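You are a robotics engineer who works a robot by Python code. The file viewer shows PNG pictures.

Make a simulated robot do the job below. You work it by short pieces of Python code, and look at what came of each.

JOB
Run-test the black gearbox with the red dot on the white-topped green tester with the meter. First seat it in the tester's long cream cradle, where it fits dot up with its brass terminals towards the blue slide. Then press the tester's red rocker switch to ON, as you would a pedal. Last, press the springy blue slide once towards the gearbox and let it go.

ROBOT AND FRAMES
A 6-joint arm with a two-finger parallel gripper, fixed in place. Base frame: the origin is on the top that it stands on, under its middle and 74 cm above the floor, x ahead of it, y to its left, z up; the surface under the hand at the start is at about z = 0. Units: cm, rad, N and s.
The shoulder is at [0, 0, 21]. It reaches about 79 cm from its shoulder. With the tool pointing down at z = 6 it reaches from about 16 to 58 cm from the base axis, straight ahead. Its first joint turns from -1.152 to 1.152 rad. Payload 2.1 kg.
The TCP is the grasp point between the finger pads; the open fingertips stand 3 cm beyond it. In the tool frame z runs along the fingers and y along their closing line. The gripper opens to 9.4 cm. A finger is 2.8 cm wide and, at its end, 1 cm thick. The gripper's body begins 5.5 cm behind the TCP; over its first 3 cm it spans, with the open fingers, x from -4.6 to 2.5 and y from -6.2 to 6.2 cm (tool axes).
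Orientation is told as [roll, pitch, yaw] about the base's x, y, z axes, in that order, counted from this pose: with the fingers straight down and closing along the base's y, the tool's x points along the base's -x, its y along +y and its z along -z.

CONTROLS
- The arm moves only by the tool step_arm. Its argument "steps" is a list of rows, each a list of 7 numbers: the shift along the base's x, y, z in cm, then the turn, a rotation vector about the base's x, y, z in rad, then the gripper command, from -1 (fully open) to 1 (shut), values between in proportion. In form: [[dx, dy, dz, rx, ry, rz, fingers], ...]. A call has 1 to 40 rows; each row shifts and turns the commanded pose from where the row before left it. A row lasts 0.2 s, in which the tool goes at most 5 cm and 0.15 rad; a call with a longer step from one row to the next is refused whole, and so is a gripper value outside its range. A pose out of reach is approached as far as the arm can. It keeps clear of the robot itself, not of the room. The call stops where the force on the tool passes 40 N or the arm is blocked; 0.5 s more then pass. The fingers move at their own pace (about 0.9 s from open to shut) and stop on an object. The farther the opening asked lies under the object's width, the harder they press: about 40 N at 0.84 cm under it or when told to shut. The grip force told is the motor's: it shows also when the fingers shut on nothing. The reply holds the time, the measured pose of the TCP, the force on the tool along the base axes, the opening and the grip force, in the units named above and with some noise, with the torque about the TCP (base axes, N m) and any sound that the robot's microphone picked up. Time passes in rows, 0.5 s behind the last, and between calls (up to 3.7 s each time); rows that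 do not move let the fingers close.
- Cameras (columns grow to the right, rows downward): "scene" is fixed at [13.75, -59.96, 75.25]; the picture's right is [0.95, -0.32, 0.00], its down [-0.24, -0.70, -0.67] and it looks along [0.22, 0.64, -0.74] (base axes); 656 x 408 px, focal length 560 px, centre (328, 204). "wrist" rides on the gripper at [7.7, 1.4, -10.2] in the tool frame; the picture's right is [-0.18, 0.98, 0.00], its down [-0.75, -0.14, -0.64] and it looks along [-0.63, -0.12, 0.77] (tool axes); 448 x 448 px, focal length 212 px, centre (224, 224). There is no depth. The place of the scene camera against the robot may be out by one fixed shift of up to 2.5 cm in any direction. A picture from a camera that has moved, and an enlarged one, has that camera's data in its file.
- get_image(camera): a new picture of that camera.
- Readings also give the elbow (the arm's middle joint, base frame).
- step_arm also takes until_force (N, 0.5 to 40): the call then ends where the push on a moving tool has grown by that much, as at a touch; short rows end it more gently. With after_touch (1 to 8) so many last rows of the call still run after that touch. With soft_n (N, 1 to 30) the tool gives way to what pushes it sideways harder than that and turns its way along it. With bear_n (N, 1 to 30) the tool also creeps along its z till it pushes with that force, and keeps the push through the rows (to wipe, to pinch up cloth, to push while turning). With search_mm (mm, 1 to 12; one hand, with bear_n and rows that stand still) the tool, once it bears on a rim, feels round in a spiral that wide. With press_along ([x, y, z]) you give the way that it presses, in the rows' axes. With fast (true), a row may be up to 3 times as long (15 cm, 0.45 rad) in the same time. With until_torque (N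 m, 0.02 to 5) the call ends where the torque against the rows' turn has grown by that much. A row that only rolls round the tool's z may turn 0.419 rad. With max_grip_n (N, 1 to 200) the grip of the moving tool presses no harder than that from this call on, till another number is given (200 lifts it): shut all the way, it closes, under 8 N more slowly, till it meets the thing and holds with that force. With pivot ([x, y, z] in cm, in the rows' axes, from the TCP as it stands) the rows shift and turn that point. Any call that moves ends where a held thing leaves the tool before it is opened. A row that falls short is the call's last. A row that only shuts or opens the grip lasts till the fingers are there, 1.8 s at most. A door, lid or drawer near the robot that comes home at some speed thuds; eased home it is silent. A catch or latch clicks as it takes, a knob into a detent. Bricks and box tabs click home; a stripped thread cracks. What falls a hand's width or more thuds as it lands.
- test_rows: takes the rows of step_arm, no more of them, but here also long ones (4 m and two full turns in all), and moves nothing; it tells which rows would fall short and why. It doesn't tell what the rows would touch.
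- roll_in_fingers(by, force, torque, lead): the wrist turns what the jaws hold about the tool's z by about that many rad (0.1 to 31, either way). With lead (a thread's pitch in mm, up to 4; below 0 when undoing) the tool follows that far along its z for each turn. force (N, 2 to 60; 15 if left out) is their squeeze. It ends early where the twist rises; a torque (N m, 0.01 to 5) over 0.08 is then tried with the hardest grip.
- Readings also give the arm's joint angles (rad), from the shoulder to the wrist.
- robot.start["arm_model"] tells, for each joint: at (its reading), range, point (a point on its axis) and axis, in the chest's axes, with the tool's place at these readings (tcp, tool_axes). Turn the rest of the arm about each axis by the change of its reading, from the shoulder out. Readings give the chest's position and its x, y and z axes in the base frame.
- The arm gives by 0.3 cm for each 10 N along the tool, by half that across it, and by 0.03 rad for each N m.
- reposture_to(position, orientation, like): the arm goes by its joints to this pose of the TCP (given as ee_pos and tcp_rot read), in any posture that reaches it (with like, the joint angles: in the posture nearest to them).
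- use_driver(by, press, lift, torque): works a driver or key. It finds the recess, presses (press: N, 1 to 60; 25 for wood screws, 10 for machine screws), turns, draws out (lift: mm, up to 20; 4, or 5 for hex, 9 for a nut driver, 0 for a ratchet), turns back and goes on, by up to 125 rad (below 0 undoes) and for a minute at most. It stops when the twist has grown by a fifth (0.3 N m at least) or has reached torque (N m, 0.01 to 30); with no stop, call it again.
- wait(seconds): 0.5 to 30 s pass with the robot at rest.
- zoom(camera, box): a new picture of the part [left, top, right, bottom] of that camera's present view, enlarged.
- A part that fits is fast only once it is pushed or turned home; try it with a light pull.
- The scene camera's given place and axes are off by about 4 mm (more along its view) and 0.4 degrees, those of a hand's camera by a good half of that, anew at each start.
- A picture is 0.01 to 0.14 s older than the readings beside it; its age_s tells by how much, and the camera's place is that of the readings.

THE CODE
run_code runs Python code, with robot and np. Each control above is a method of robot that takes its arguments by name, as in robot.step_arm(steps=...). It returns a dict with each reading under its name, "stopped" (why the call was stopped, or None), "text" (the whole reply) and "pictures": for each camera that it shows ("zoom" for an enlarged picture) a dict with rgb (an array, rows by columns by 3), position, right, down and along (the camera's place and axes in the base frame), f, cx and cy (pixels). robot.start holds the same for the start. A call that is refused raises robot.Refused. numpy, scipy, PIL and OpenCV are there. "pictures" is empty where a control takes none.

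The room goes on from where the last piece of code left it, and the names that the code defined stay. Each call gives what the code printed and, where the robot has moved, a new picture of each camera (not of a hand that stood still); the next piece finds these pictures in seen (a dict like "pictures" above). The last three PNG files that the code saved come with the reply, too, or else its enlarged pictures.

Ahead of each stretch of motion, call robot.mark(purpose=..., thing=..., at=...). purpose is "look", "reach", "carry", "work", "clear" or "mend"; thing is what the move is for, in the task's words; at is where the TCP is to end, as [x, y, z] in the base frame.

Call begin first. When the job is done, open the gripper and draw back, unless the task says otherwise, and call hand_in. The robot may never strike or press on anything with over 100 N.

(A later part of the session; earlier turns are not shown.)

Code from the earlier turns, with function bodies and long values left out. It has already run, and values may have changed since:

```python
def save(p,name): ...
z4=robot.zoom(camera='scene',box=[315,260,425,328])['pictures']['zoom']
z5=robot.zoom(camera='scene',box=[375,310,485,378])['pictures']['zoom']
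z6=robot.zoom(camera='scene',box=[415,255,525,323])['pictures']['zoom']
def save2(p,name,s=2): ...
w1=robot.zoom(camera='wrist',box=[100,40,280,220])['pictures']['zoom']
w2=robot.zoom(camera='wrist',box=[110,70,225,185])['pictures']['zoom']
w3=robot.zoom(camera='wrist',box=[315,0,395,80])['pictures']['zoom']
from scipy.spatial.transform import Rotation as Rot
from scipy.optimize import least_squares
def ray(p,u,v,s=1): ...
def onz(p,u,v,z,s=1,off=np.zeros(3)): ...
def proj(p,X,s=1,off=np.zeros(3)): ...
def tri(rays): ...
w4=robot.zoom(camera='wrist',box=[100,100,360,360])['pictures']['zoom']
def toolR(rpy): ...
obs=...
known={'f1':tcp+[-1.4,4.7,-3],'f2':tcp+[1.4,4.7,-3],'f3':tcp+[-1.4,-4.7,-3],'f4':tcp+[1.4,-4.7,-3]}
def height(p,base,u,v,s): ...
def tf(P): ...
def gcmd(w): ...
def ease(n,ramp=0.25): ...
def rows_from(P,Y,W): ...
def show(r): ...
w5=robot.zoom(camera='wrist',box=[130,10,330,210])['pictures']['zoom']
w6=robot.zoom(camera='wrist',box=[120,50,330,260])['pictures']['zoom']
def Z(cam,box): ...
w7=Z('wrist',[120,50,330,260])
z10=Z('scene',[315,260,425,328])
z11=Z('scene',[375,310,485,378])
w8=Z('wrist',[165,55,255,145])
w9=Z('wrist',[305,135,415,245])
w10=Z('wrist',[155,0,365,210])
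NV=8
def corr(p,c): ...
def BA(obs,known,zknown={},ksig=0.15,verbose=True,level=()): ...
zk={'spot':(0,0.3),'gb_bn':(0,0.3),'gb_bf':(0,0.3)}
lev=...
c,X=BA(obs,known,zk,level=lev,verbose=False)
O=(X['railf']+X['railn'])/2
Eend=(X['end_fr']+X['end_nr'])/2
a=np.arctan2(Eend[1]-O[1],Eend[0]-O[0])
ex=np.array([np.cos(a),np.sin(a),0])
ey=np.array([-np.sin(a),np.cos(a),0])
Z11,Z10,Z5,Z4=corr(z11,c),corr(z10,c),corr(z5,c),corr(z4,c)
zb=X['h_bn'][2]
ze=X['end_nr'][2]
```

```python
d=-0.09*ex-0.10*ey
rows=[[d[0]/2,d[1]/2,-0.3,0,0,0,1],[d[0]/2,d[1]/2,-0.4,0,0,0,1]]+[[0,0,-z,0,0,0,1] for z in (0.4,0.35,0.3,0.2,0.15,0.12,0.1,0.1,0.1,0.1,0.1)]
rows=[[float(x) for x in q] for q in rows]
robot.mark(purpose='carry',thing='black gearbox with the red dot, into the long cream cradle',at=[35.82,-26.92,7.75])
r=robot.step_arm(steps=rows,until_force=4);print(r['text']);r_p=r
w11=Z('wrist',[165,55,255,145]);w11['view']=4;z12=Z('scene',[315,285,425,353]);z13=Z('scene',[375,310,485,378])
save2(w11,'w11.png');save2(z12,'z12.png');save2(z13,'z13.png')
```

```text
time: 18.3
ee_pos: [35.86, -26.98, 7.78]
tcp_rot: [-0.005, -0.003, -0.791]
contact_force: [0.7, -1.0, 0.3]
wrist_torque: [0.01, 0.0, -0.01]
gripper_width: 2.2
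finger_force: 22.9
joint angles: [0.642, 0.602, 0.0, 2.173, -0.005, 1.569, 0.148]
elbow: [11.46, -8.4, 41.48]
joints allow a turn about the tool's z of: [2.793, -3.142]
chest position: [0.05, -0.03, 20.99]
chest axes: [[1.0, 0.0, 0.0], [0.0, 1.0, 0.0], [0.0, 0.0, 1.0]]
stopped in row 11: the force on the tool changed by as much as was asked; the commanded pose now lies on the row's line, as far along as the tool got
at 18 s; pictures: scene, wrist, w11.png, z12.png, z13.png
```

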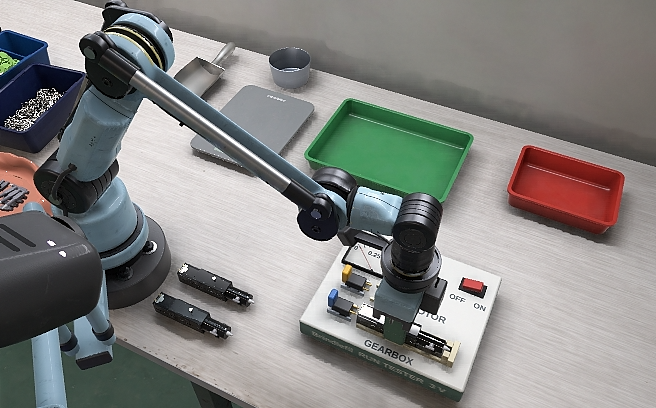

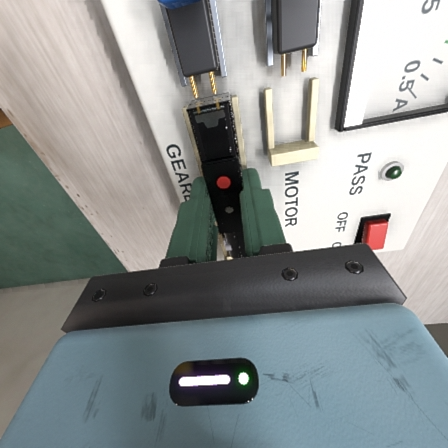

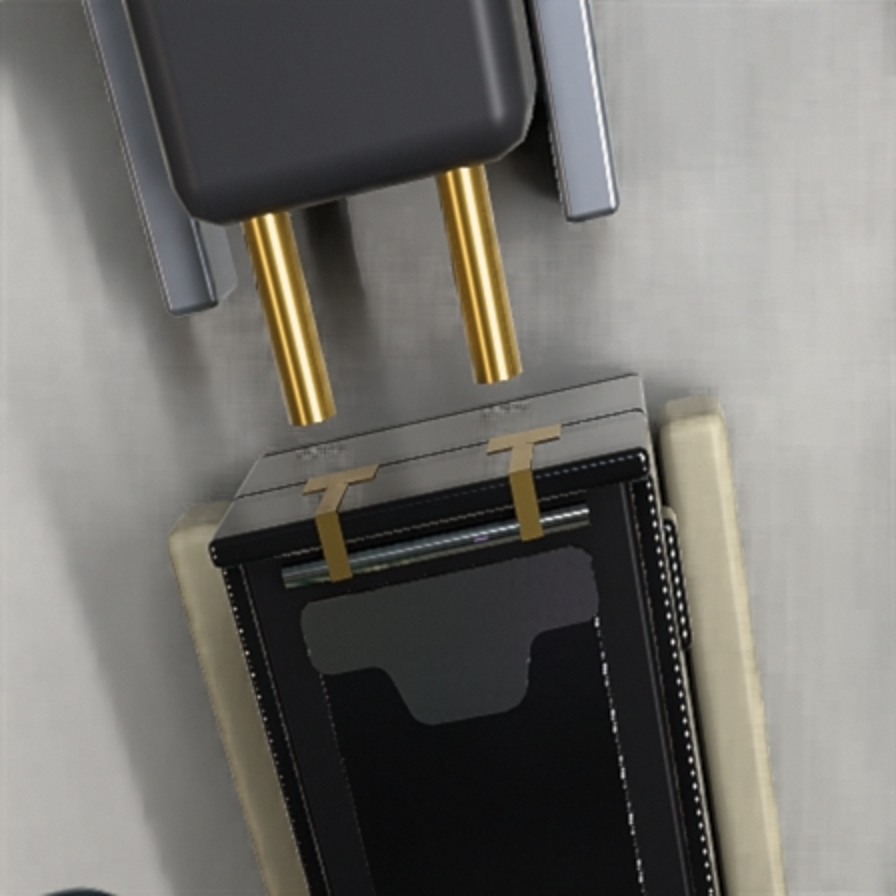

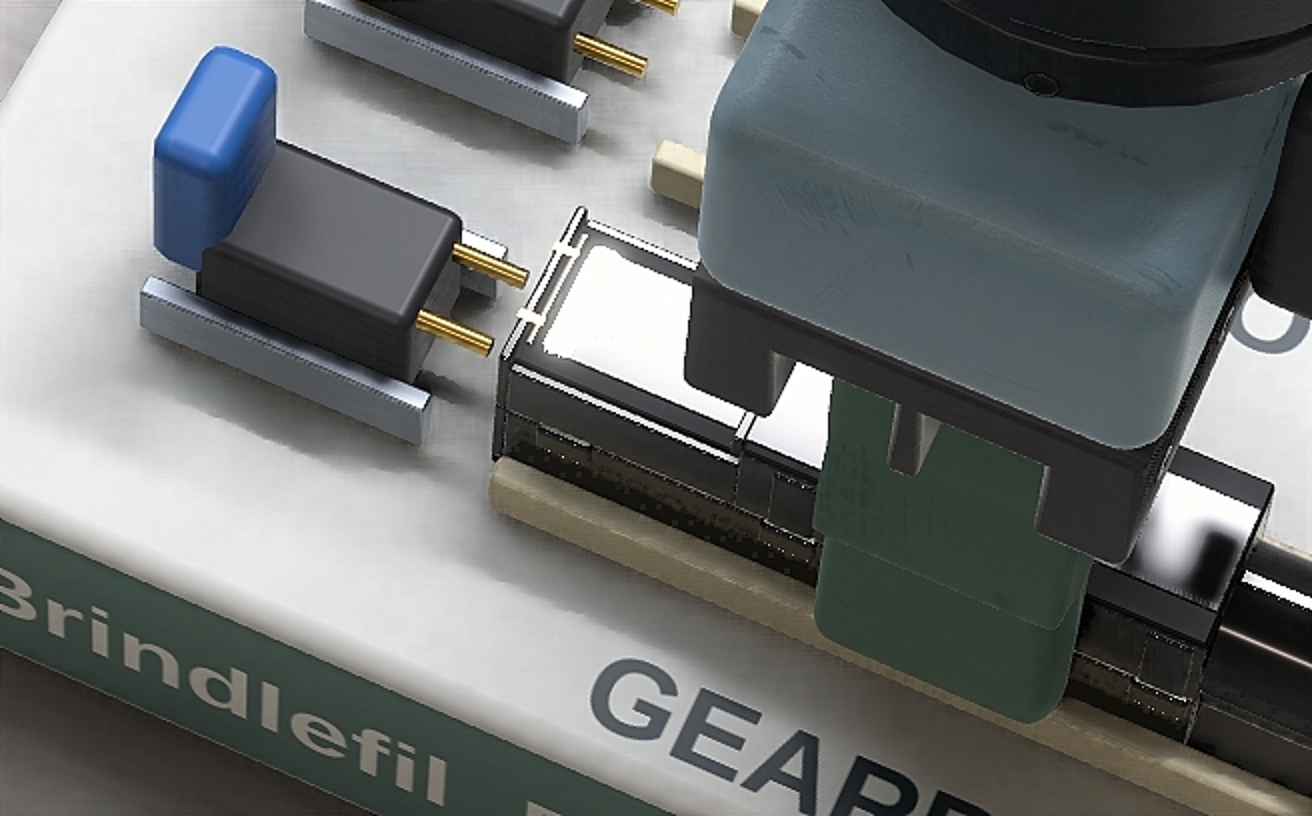

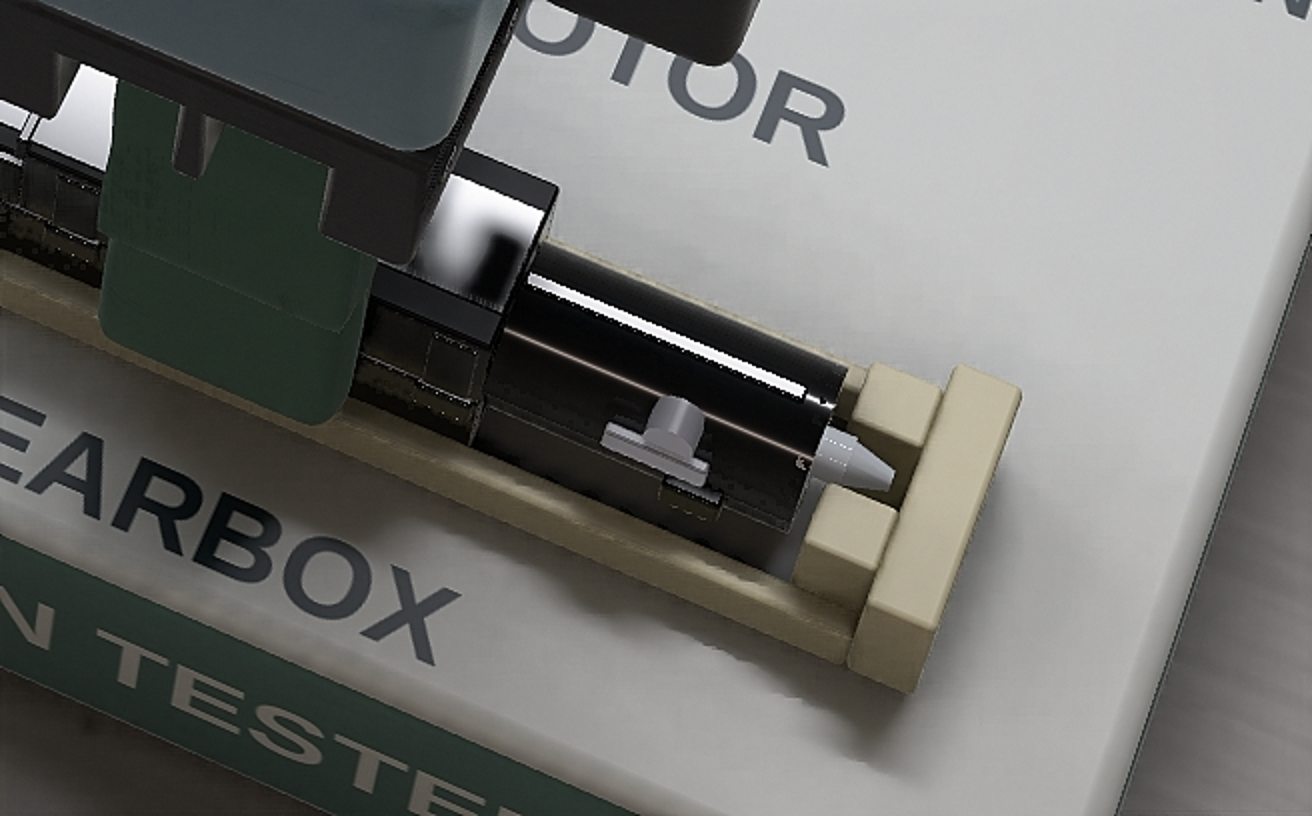

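```python
def TW(x,y,z): return O+x*ex+y*ey+np.array([0,0,z])
p0=np.array([35.85,-26.93,7.78]);print(tf(p0))
robot.mark(purpose='clear',thing='black gearbox with the red dot',at=[35.85,-26.93,11.0])
g=gcmd(3.4)
r=robot.step_arm(steps=[[0,0,0,0,0,0,g],[0,0,0.5,0,0,0,g],[0,0,1.2,0,0,0,g],[0,0,1.5,0,0,0,g]]);show(r)
if r['stopped'] is None:
    p0=p0+[0,0,3.2]
    T=TW(14.8,11.83,9.0)
    s=ease(11,0.35)
    zz=p0[2]+(T[2]-p0[2])*np.linspace(0,1,12)**2.5+1.2*np.sin(np.pi*np.linspace(0,1,12))
    P=np.c_[p0[0]+(T[0]-p0[0])*s,p0[1]+(T[1]-p0[1])*s,zz]
    rows=rows_from(P,np.zeros(12),3.4*np.clip(1-np.arange(12)/4,0,1))
    robot.mark(purpose='reach',thing="tester's red rocker switch",at=T.tolist())
    r=robot.step_arm(steps=rows);show(r);print(T,tf(np.array(r['ee_pos'])))
    w12=Z('wrist',[160,110,290,240]);w12['view']=5;z14=Z('scene',[415,255,525,323]);z15=Z('scene',[320,280,475,376])
    save2(w12,'w12.png');save2(z14,'z14.png');save2(z15,'z15.png')
```

```text
[ 5.579 -0.006  7.78 ]
{'stopped': None, 'time': 20.0, 'ee_pos': [35.68, -26.94, 11.05], 'tcp_rot': [-0.005, -0.003, -0.791], 'contact_force': [0.5, 0.1, -1.1], 'wrist_torque': [0.0, -0.03, 0.0], 'gripper_width': 3.37, 'finger_force': 0.0, 'joint angles': [0.642, 0.532, 0.0, 2.063, -0.005, 1.569, 0.148]}
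{'stopped': None, 'time': 22.7, 'ee_pos': [50.58, -25.16, 9.22], 'tcp_rot': [-0.004, 0.0, -0.791], 'contact_force': [-0.1, 0.2, 0.2], 'wrist_torque': [-0.03, 0.02, 0.01], 'gripper_width': 0.0, 'finger_force': 23.4, 'joint angles': [0.461, 1.07, 0.0, 1.74, -0.003, 1.573, 0.33]}
[ 50.739 -25.082   9.   ] [14.742 11.662  9.22 ]
at 23 s; pictures: scene, wrist, w12.png, z14.png, z15.png
```

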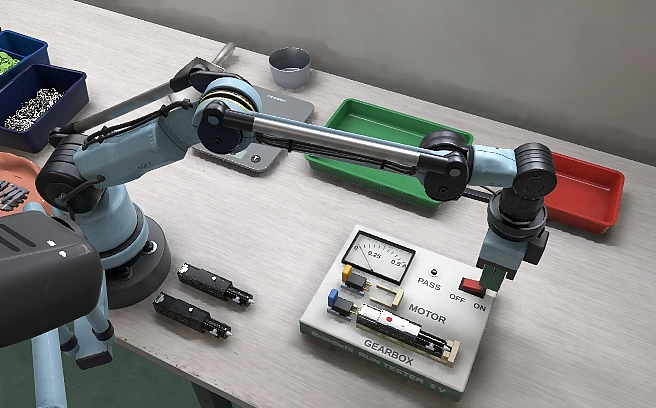

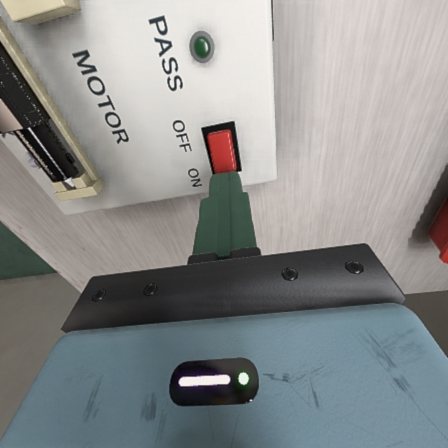

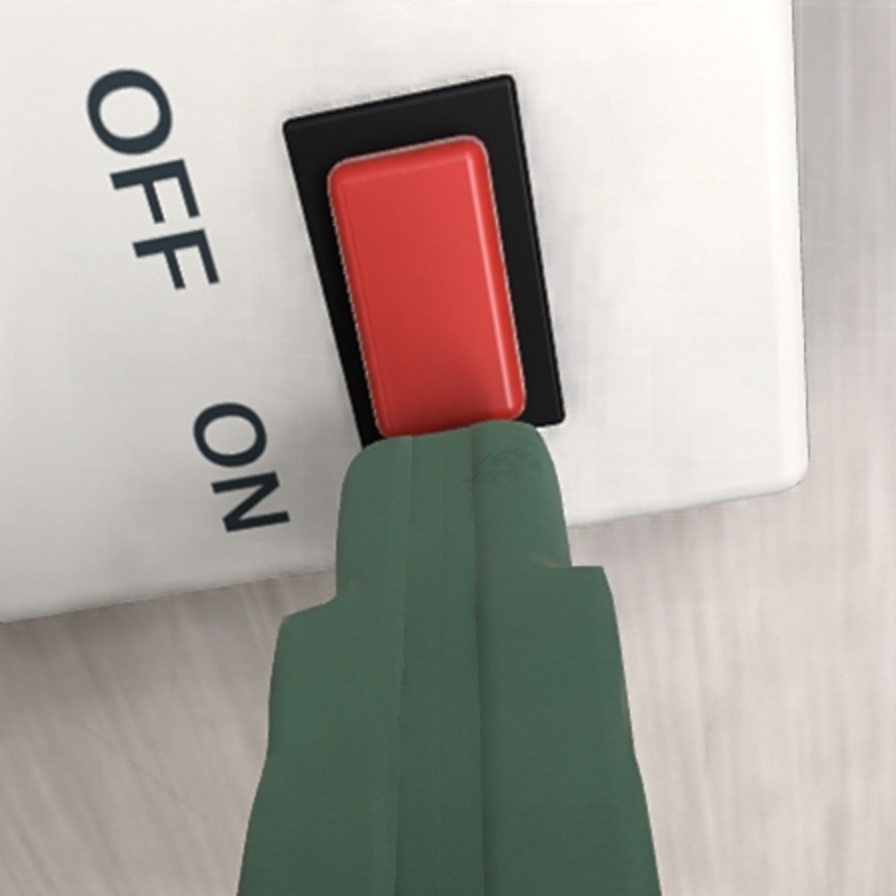

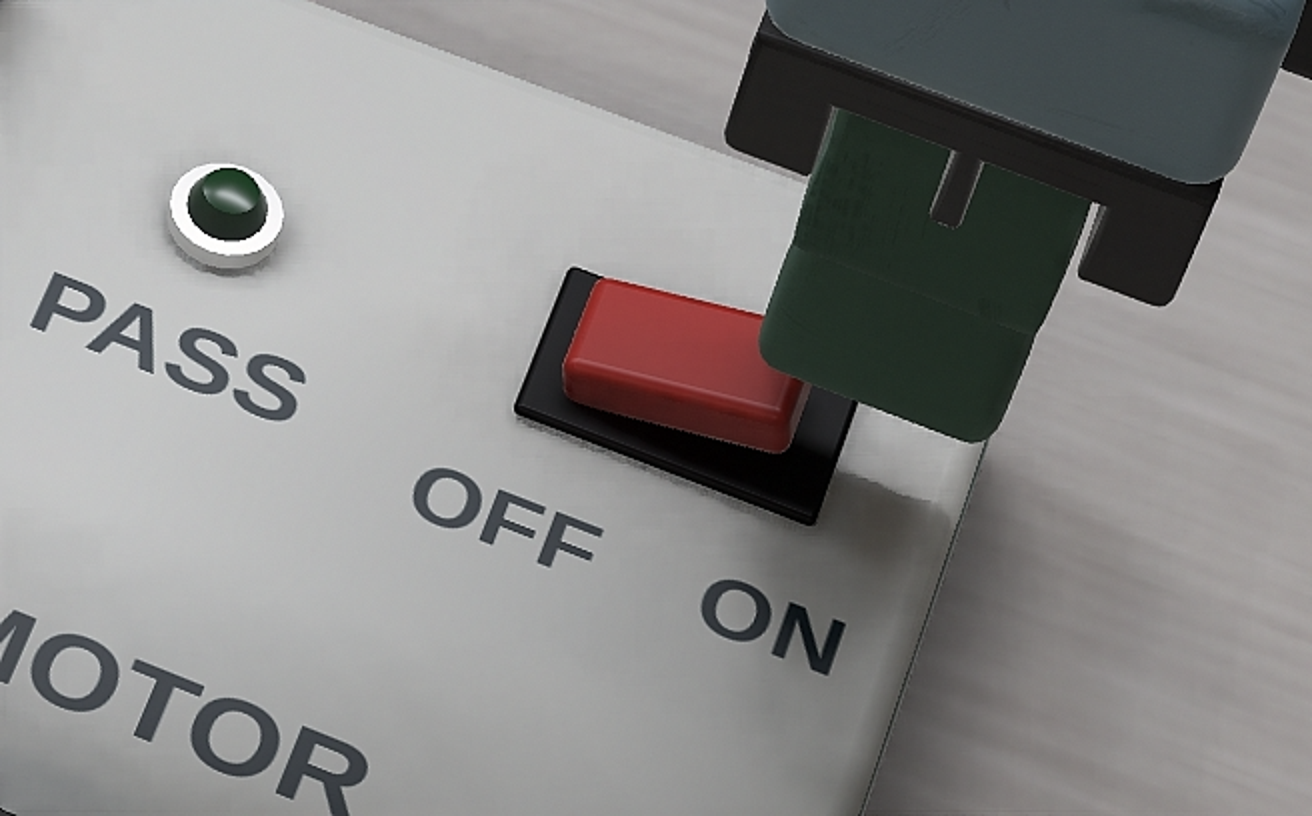

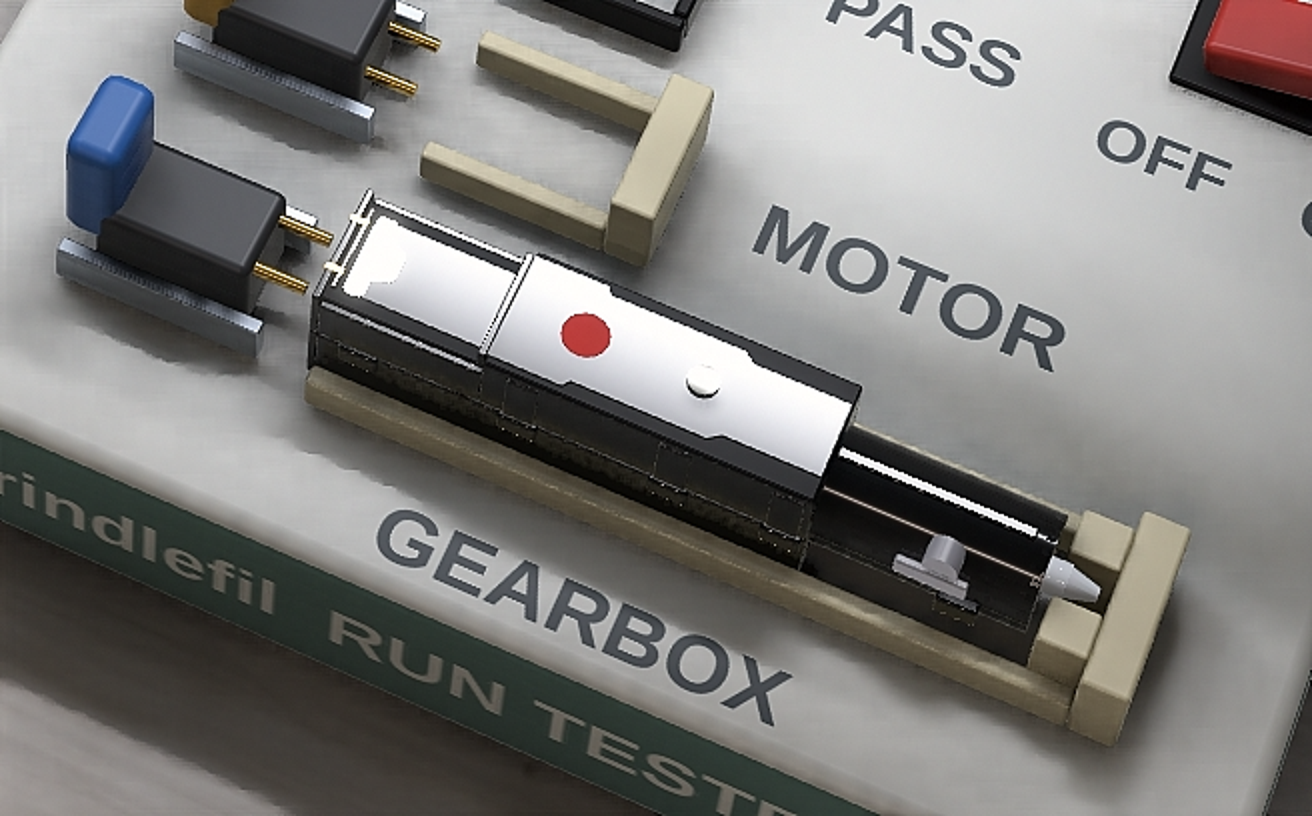

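```python
obs['rb_nl'].append((w12,283,123,2));obs['rb_fl'].append((w12,513,75,2))
obs['N_tr'].append((w12,289,521,2));obs['N_br'].append((w12,227,531,2))
obs['rb_fr']=[(z6,865,375,2),(w12,565,423,2)]
obs['kn_top']=[(z4,214,405,2),(w2,469,146,2)]
obs['ky_top']=[(z4,380,116,2),(w2,686,304,2)]
c,X=BA(obs,known,zk,level=lev,verbose=False)
for n in ('rb_nl','rb_fl','rb_fr','rk_nr','rk_fr','kn_top','ky_top','railn','railf','bpin_n'): print(n,tf(X[n]),[np.round(proj(corr(p,c),X[n],s)-[u,v],1).tolist() for p,u,v,s in obs[n]])
print(c.reshape(-1,6)[7])
W12=corr(w12,c);Z14=corr(z14,c);Z4=corr(z4,c);W2=corr(w2,c)
for z in (6.0,6.1,6.2,6.3): print(z,tf(onz(W12,441,431,z,2)),tf(onz(Z14,870,405,z,2)))
zk_=X['kn_top'][2]
for uv in [(160,440),(217,466),(268,372),(213,348)]: print(tf(onz(Z4,*uv,zk_,2)))
for uv,z in [((155,445),zk_-0.2),((156,548),4.9)]: print(tf(onz(Z4,*uv,z,2)))
print('guide',tf(onz(Z4,140,591,4.4,2)),tf(onz(Z4,152,574,4.4,2)),tf(onz(Z4,141,626,3.69,2)))
```

```text
rb_nl [10.894 10.665  3.777] [[0.5, -0.1], [-1.4, -1.1], [0.3, 0.0], [0.2, -0.3]]
rb_fl [10.886 13.011  3.793] [[0.1, -0.1], [1.9, -0.4], [-0.2, 0.2], [-0.4, 0.2]]
rb_fr [14.641 13.014  3.835] [[0.6, -0.2], [-0.4, -0.5]]
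rk_nr [13.809 11.217  4.996] [[-0.3, 0.6], [0.5, 0.2]]
rk_fr [13.813 12.522  4.983] [[0.3, -0.6], [-0.5, -0.2]]
kn_top [-4.378 -0.029  6.967] [[-0.5, 0.1], [0.0, 0.5]]
ky_top [-4.361  4.541  6.979] [[-0.8, 0.2], [0.1, 0.8]]
railn [ 0.003 -1.439  4.301] [[-2.6, -0.1], [0.8, -0.4], [1.0, 2.0]]
railf [0.001 1.462 4.301] [[-3.2, -0.1], [1.9, -1.1], [1.0, 3.2]]
bpin_n [-0.539 -0.512  5.193] [[1.5, -0.8], [-0.9, -0.5], [-0.4, -0.6]]
[-0.02  -0.028 -0.019 -0.    -0.    -0.   ]
6.0 [13.428 11.815  6.   ] [14.777 10.991  6.   ]
6.1 [13.379 11.824  6.1  ] [14.775 10.916  6.1  ]
6.2 [13.331 11.834  6.2  ] [14.774 10.842  6.2  ]
6.3 [13.282 11.844  6.3  ] [14.772 10.767  6.3  ]
[-4.728 -0.734  6.967]
[-3.981 -0.76   6.967]
[-4.002  0.661  6.967]
[-4.725  0.677  6.967]
[-4.806 -0.705  6.767]
[-4.692 -0.905  4.9  ]
guide [-4.738 -1.239  4.4  ] [-4.713 -0.968  4.4  ] [-4.707 -1.275  3.69 ]
at 23 s; pictures: none, as the robot has not moved
```

```python
robot.mark(purpose='work',thing="tester's red rocker switch, to ON",at=TW(14.8,11.83,7.6).tolist())
rows=[[0,0,-z,0,0,0,1] for z in (0.35,0.4,0.3,0.15,0.12,0.1,0.1,0.1,0.08,0.08,0.08)]
r=robot.step_arm(steps=rows,until_force=7);print(r['text'])
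w13=Z('wrist',[160,110,290,240]);z16=Z('scene',[415,255,525,323])
save2(w13,'w13.png');save2(z16,'z16.png')
```

```text
time: 24.8
ee_pos: [50.69, -25.1, 7.74]
tcp_rot: [-0.004, 0.0, -0.791]
contact_force: [0.3, -0.5, 0.7]
wrist_torque: [0.01, -0.02, 0.01]
gripper_width: 0.0
finger_force: 23.0
joint angles: [0.459, 1.091, 0.0, 1.778, -0.003, 1.573, 0.332]
elbow: [19.91, -9.58, 32.28]
joints allow a turn about the tool's z of: [2.618, -3.316]
chest position: [0.05, -0.03, 20.99]
chest axes: [[1.0, 0.0, 0.0], [0.0, 1.0, 0.0], [0.0, 0.0, 1.0]]
heard: click
stopped in row 8: the force on the tool changed by as much as was asked; the commanded pose now lies on the row's line, as far along as the tool got
at 25 s; pictures: scene, wrist, w13.png, z16.png
```

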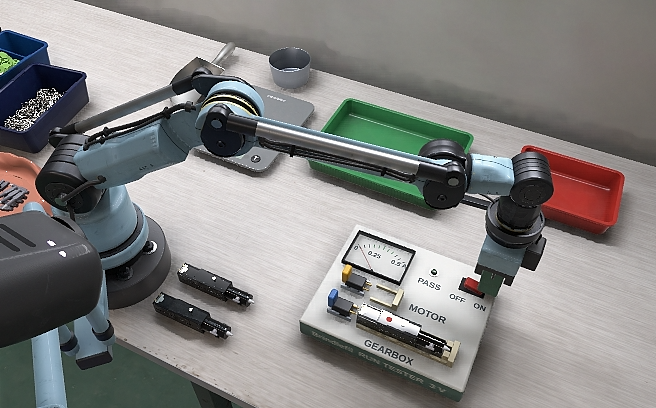

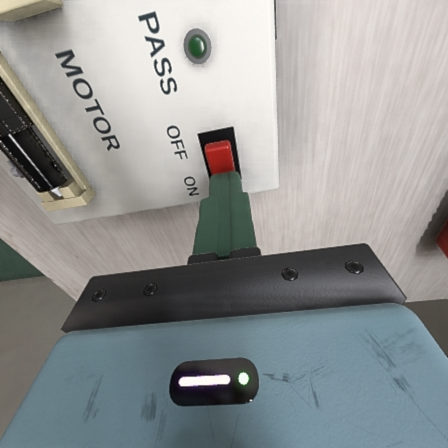

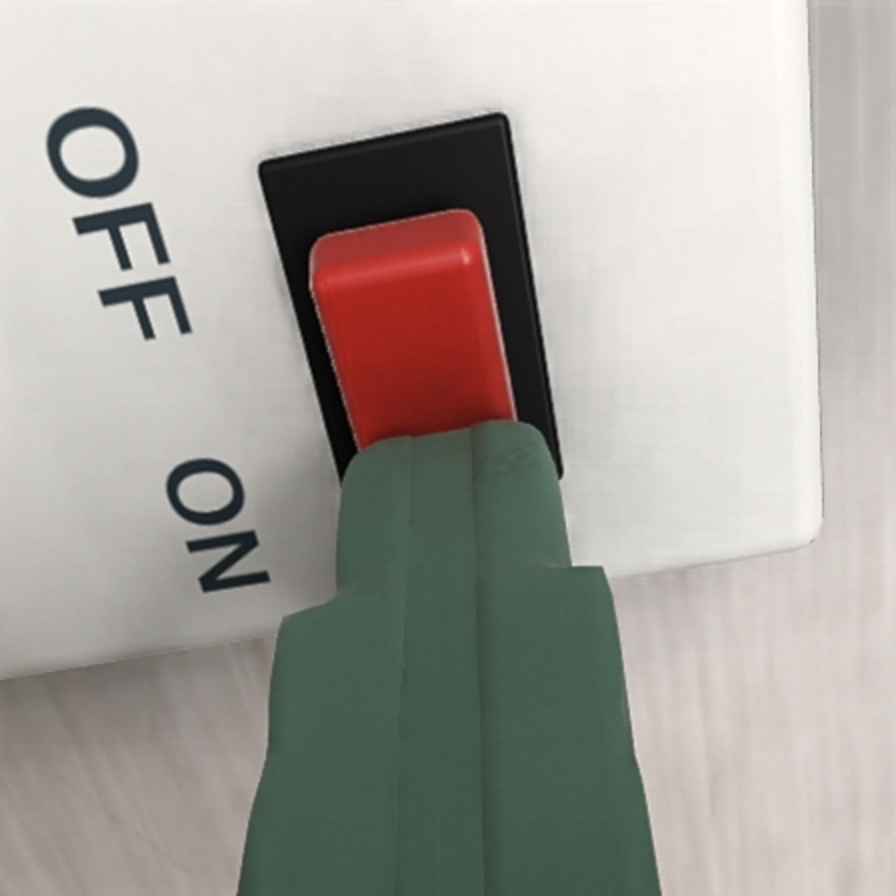

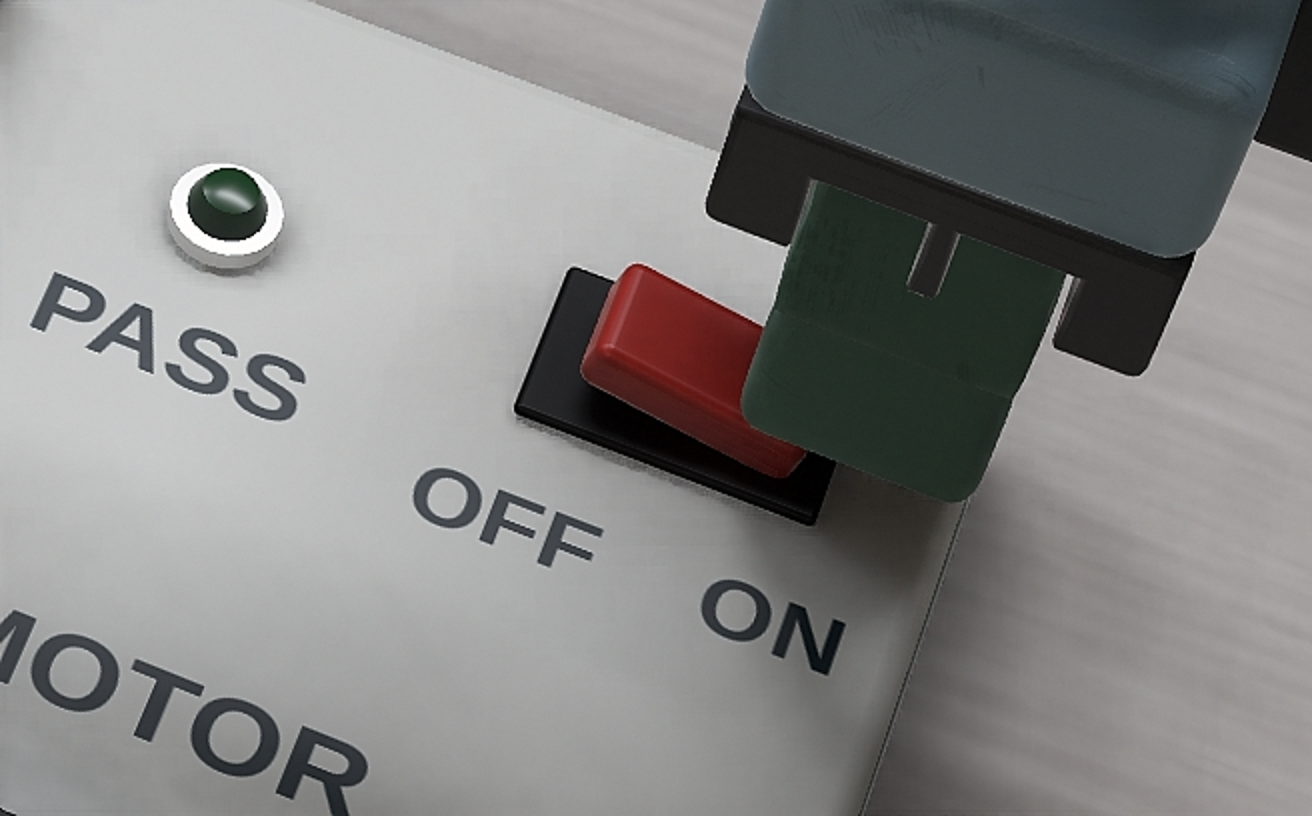

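```python
p0=TW(14.77,11.83,7.72);T=TW(-7.15,0,8.3)
n=22
s=np.r_[np.zeros(2),ease(15,0.35),np.ones(5)]
up=np.r_[ease(7,0.4),np.ones(15)];dn=np.r_[np.zeros(15),ease(7,0.45)]
zz=p0[2]+(12.5-p0[2])*up+(T[2]-12.5)*dn
P=np.c_[p0[0]+(T[0]-p0[0])*s,p0[1]+(T[1]-p0[1])*s,zz]
print(np.array([tf(p) for p in P])[12:])
rows=rows_from(P,np.zeros(n+1),np.zeros(n+1))
robot.mark(purpose='reach',thing='springy blue slide',at=T.tolist())
r=robot.step_arm(steps=rows);show(r);print(tf(np.array(r['ee_pos'])))
w14=Z('wrist',[140,90,340,290]);w14['view']=6;z17=Z('scene',[280,260,390,328]);z18=Z('scene',[290,220,510,408])
save2(w14,'w14.png');save2(z17,'z17.png');save2(z18,'z18.png')
```

```text
[[-1.804  2.885 12.5  ]
 [-3.728  1.847 12.5  ]
 [-5.225  1.039 12.5  ]
 [-6.295  0.462 12.5  ]
 [-6.936  0.115 12.327]
 [-7.15  -0.    11.809]
 [-7.15  -0.    10.944]
 [-7.15  -0.     9.856]
 [-7.15  -0.     8.991]
 [-7.15  -0.     8.473]
 [-7.15  -0.     8.3  ]]
{'stopped': None, 'time': 29.5, 'ee_pos': [26.84, -17.92, 8.38], 'tcp_rot': [-0.004, 0.0, -0.791], 'contact_force': [0.0, 0.6, -0.3], 'wrist_torque': [-0.02, 0.0, -0.04], 'gripper_width': 0.0, 'finger_force': 22.8, 'joint angles': [0.588, 0.182, 0.0, 2.351, -0.003, 1.573, 0.204]}
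[-7.163 -0.007  8.38 ]
at 30 s; pictures: scene, wrist, w14.png, z17.png, z18.png
```

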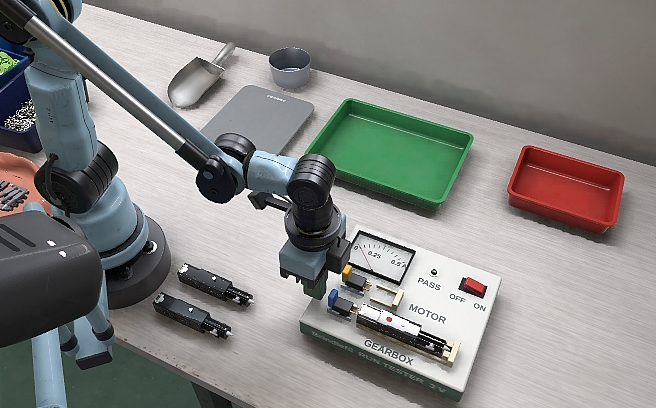

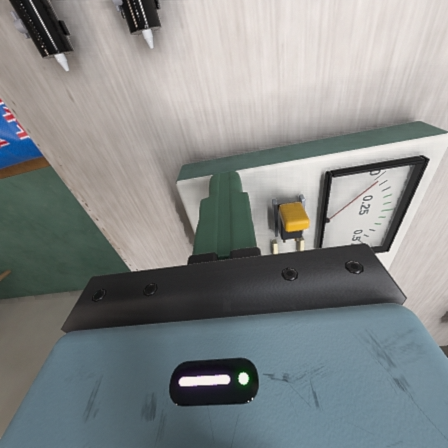

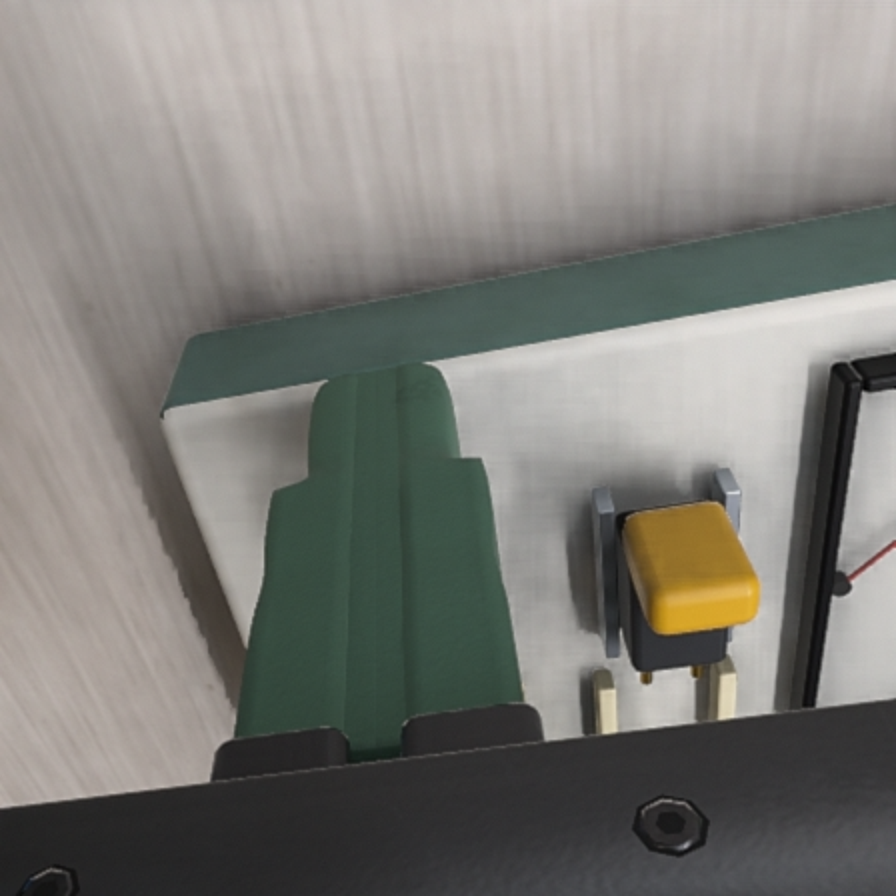

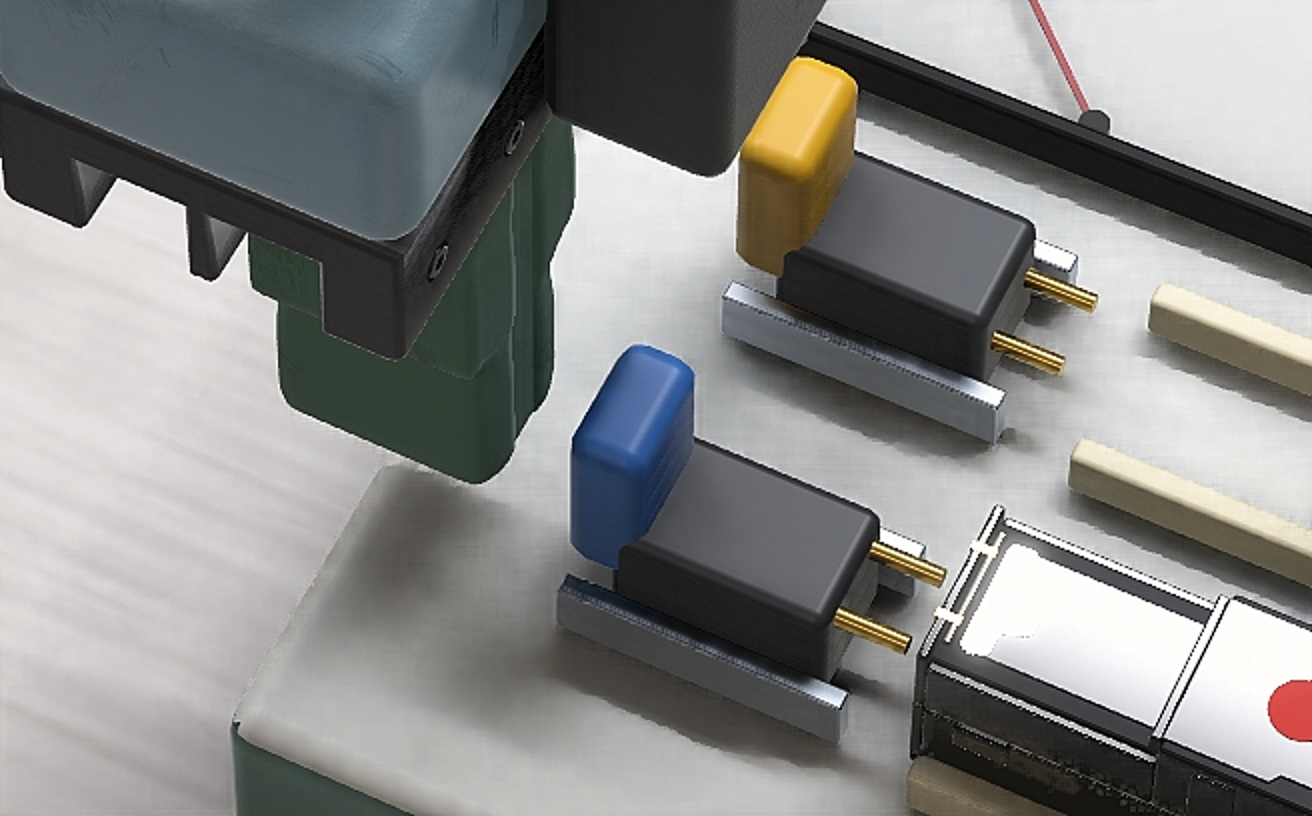

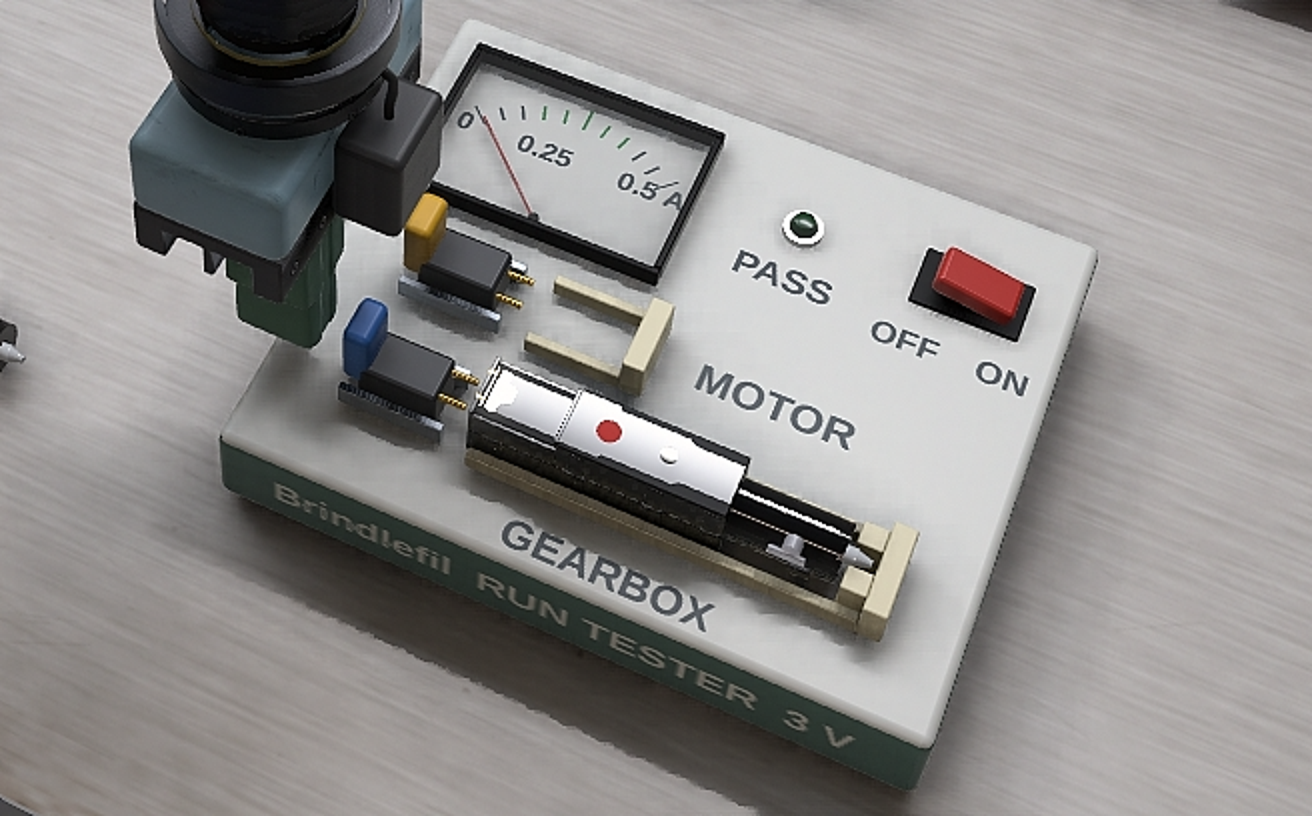

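```python
robot.mark(purpose='work',thing='springy blue slide, towards the gearbox',at=TW(-5.65,0,8.35).tolist())
rows=[[float(d*ex[0]),float(d*ex[1]),0,0,0,0,1] for d in (0.3,0.35,0.25,0.2,0.16,0.14,0.12)]
r=robot.step_arm(steps=rows,until_force=10);print(r['text']);print(tf(np.array(r['ee_pos'])),np.array(r['contact_force'])@ex)
z19=Z('scene',[280,260,390,328]);z20=Z('scene',[290,220,510,408])
save2(z19,'z19.png');save2(z20,'z20.png')
```

```text
time: 31.2
ee_pos: [27.93, -19.04, 8.32]
tcp_rot: [-0.004, 0.003, -0.792]
contact_force: [-2.1, 2.7, -0.4]
wrist_torque: [0.05, 0.04, 0.02]
gripper_width: 0.0
finger_force: 23.3
joint angles: [0.595, 0.234, 0.0, 2.339, -0.003, 1.574, 0.197]
elbow: [4.81, -3.1, 45.3]
joints allow a turn about the tool's z of: [2.793, -3.142]
chest position: [0.05, -0.03, 20.99]
chest axes: [[1.0, 0.0, 0.0], [0.0, 1.0, 0.0], [0.0, 0.0, 1.0]]
heard: click
[-5.6   -0.028  8.32 ] -3.3941555653000206
at 32 s; pictures: scene, wrist, z19.png, z20.png
```

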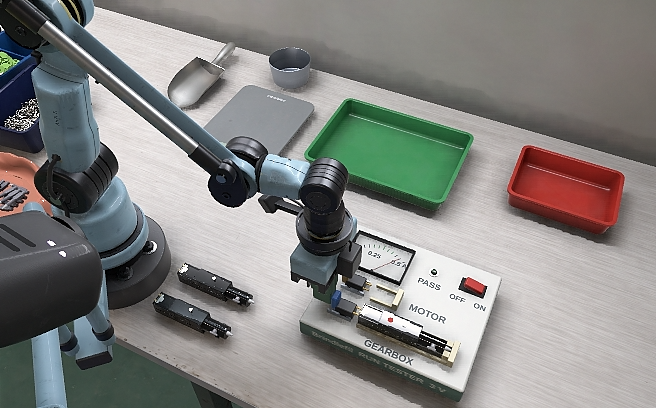

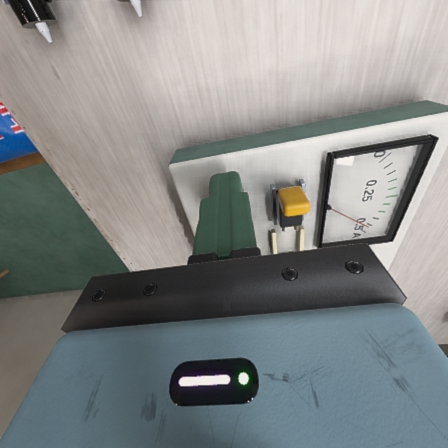

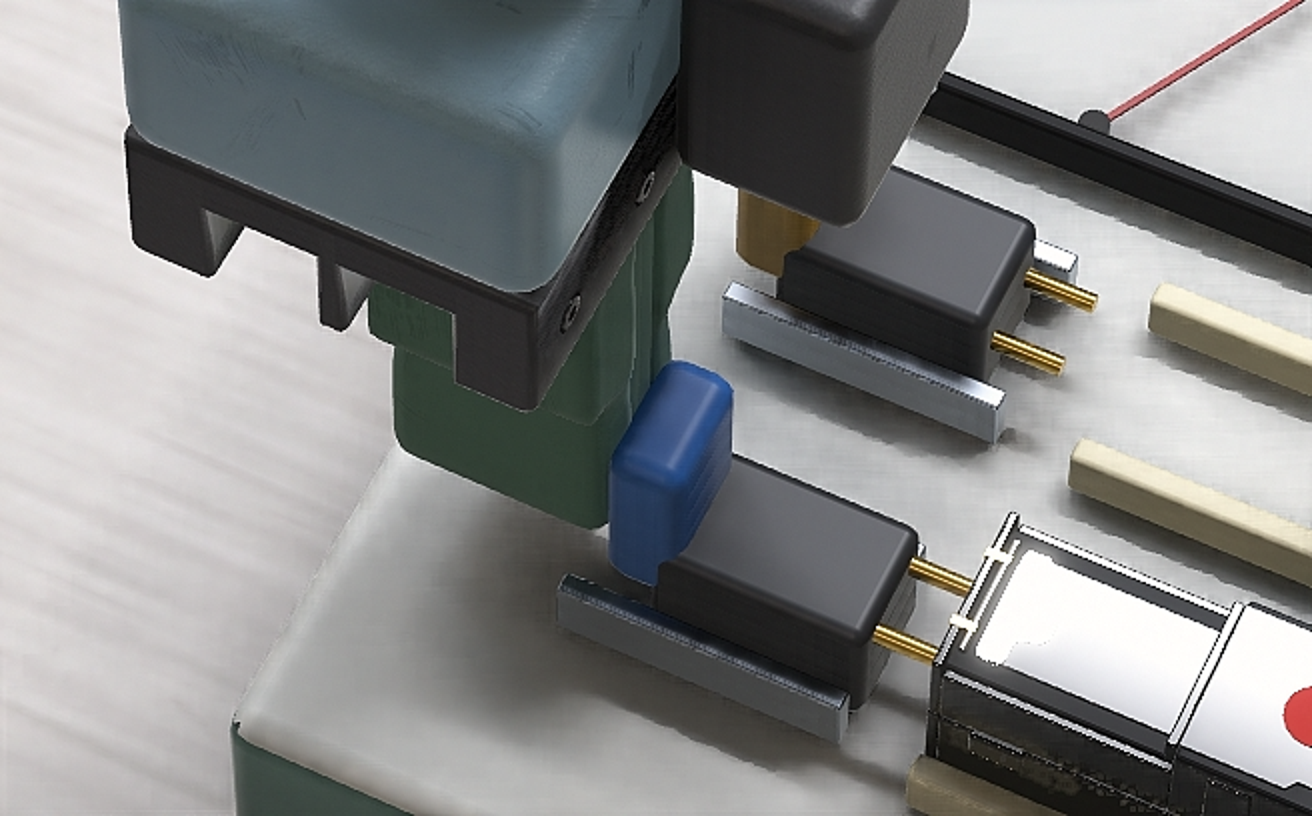

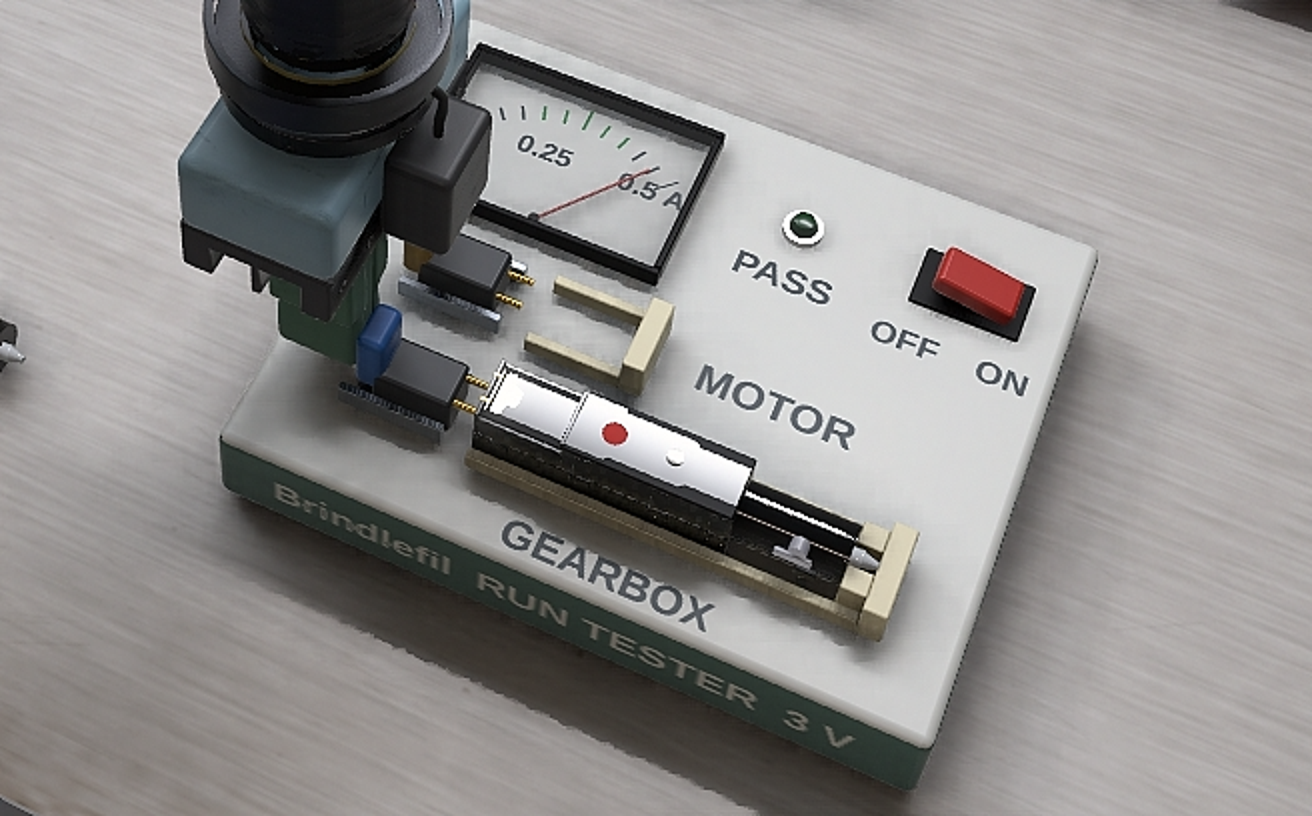

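```python
r=robot.wait(seconds=1.0);print(r['text'])
z21=Z('scene',[340,220,500,320]);save2(z21,'z21.png')
```

```text
time: 32.9
ee_pos: [27.94, -19.04, 8.32]
tcp_rot: [-0.004, 0.003, -0.792]
contact_force: [-1.7, 2.6, -0.9]
mean force: [-1.85, 2.23, 0.0]
wrist_torque: [0.02, 0.05, 0.02]
gripper_width: 0.0
finger_force: 23.1
joint angles: [0.595, 0.234, 0.0, 2.339, -0.003, 1.574, 0.197]
elbow: [4.59, -3.2, 45.32]
chest position: [0.05, -0.03, 20.99]
chest axes: [[1.0, 0.0, 0.0], [0.0, 1.0, 0.0], [0.0, 0.0, 1.0]]
at 33 s; pictures: scene, wrist, z21.png
```

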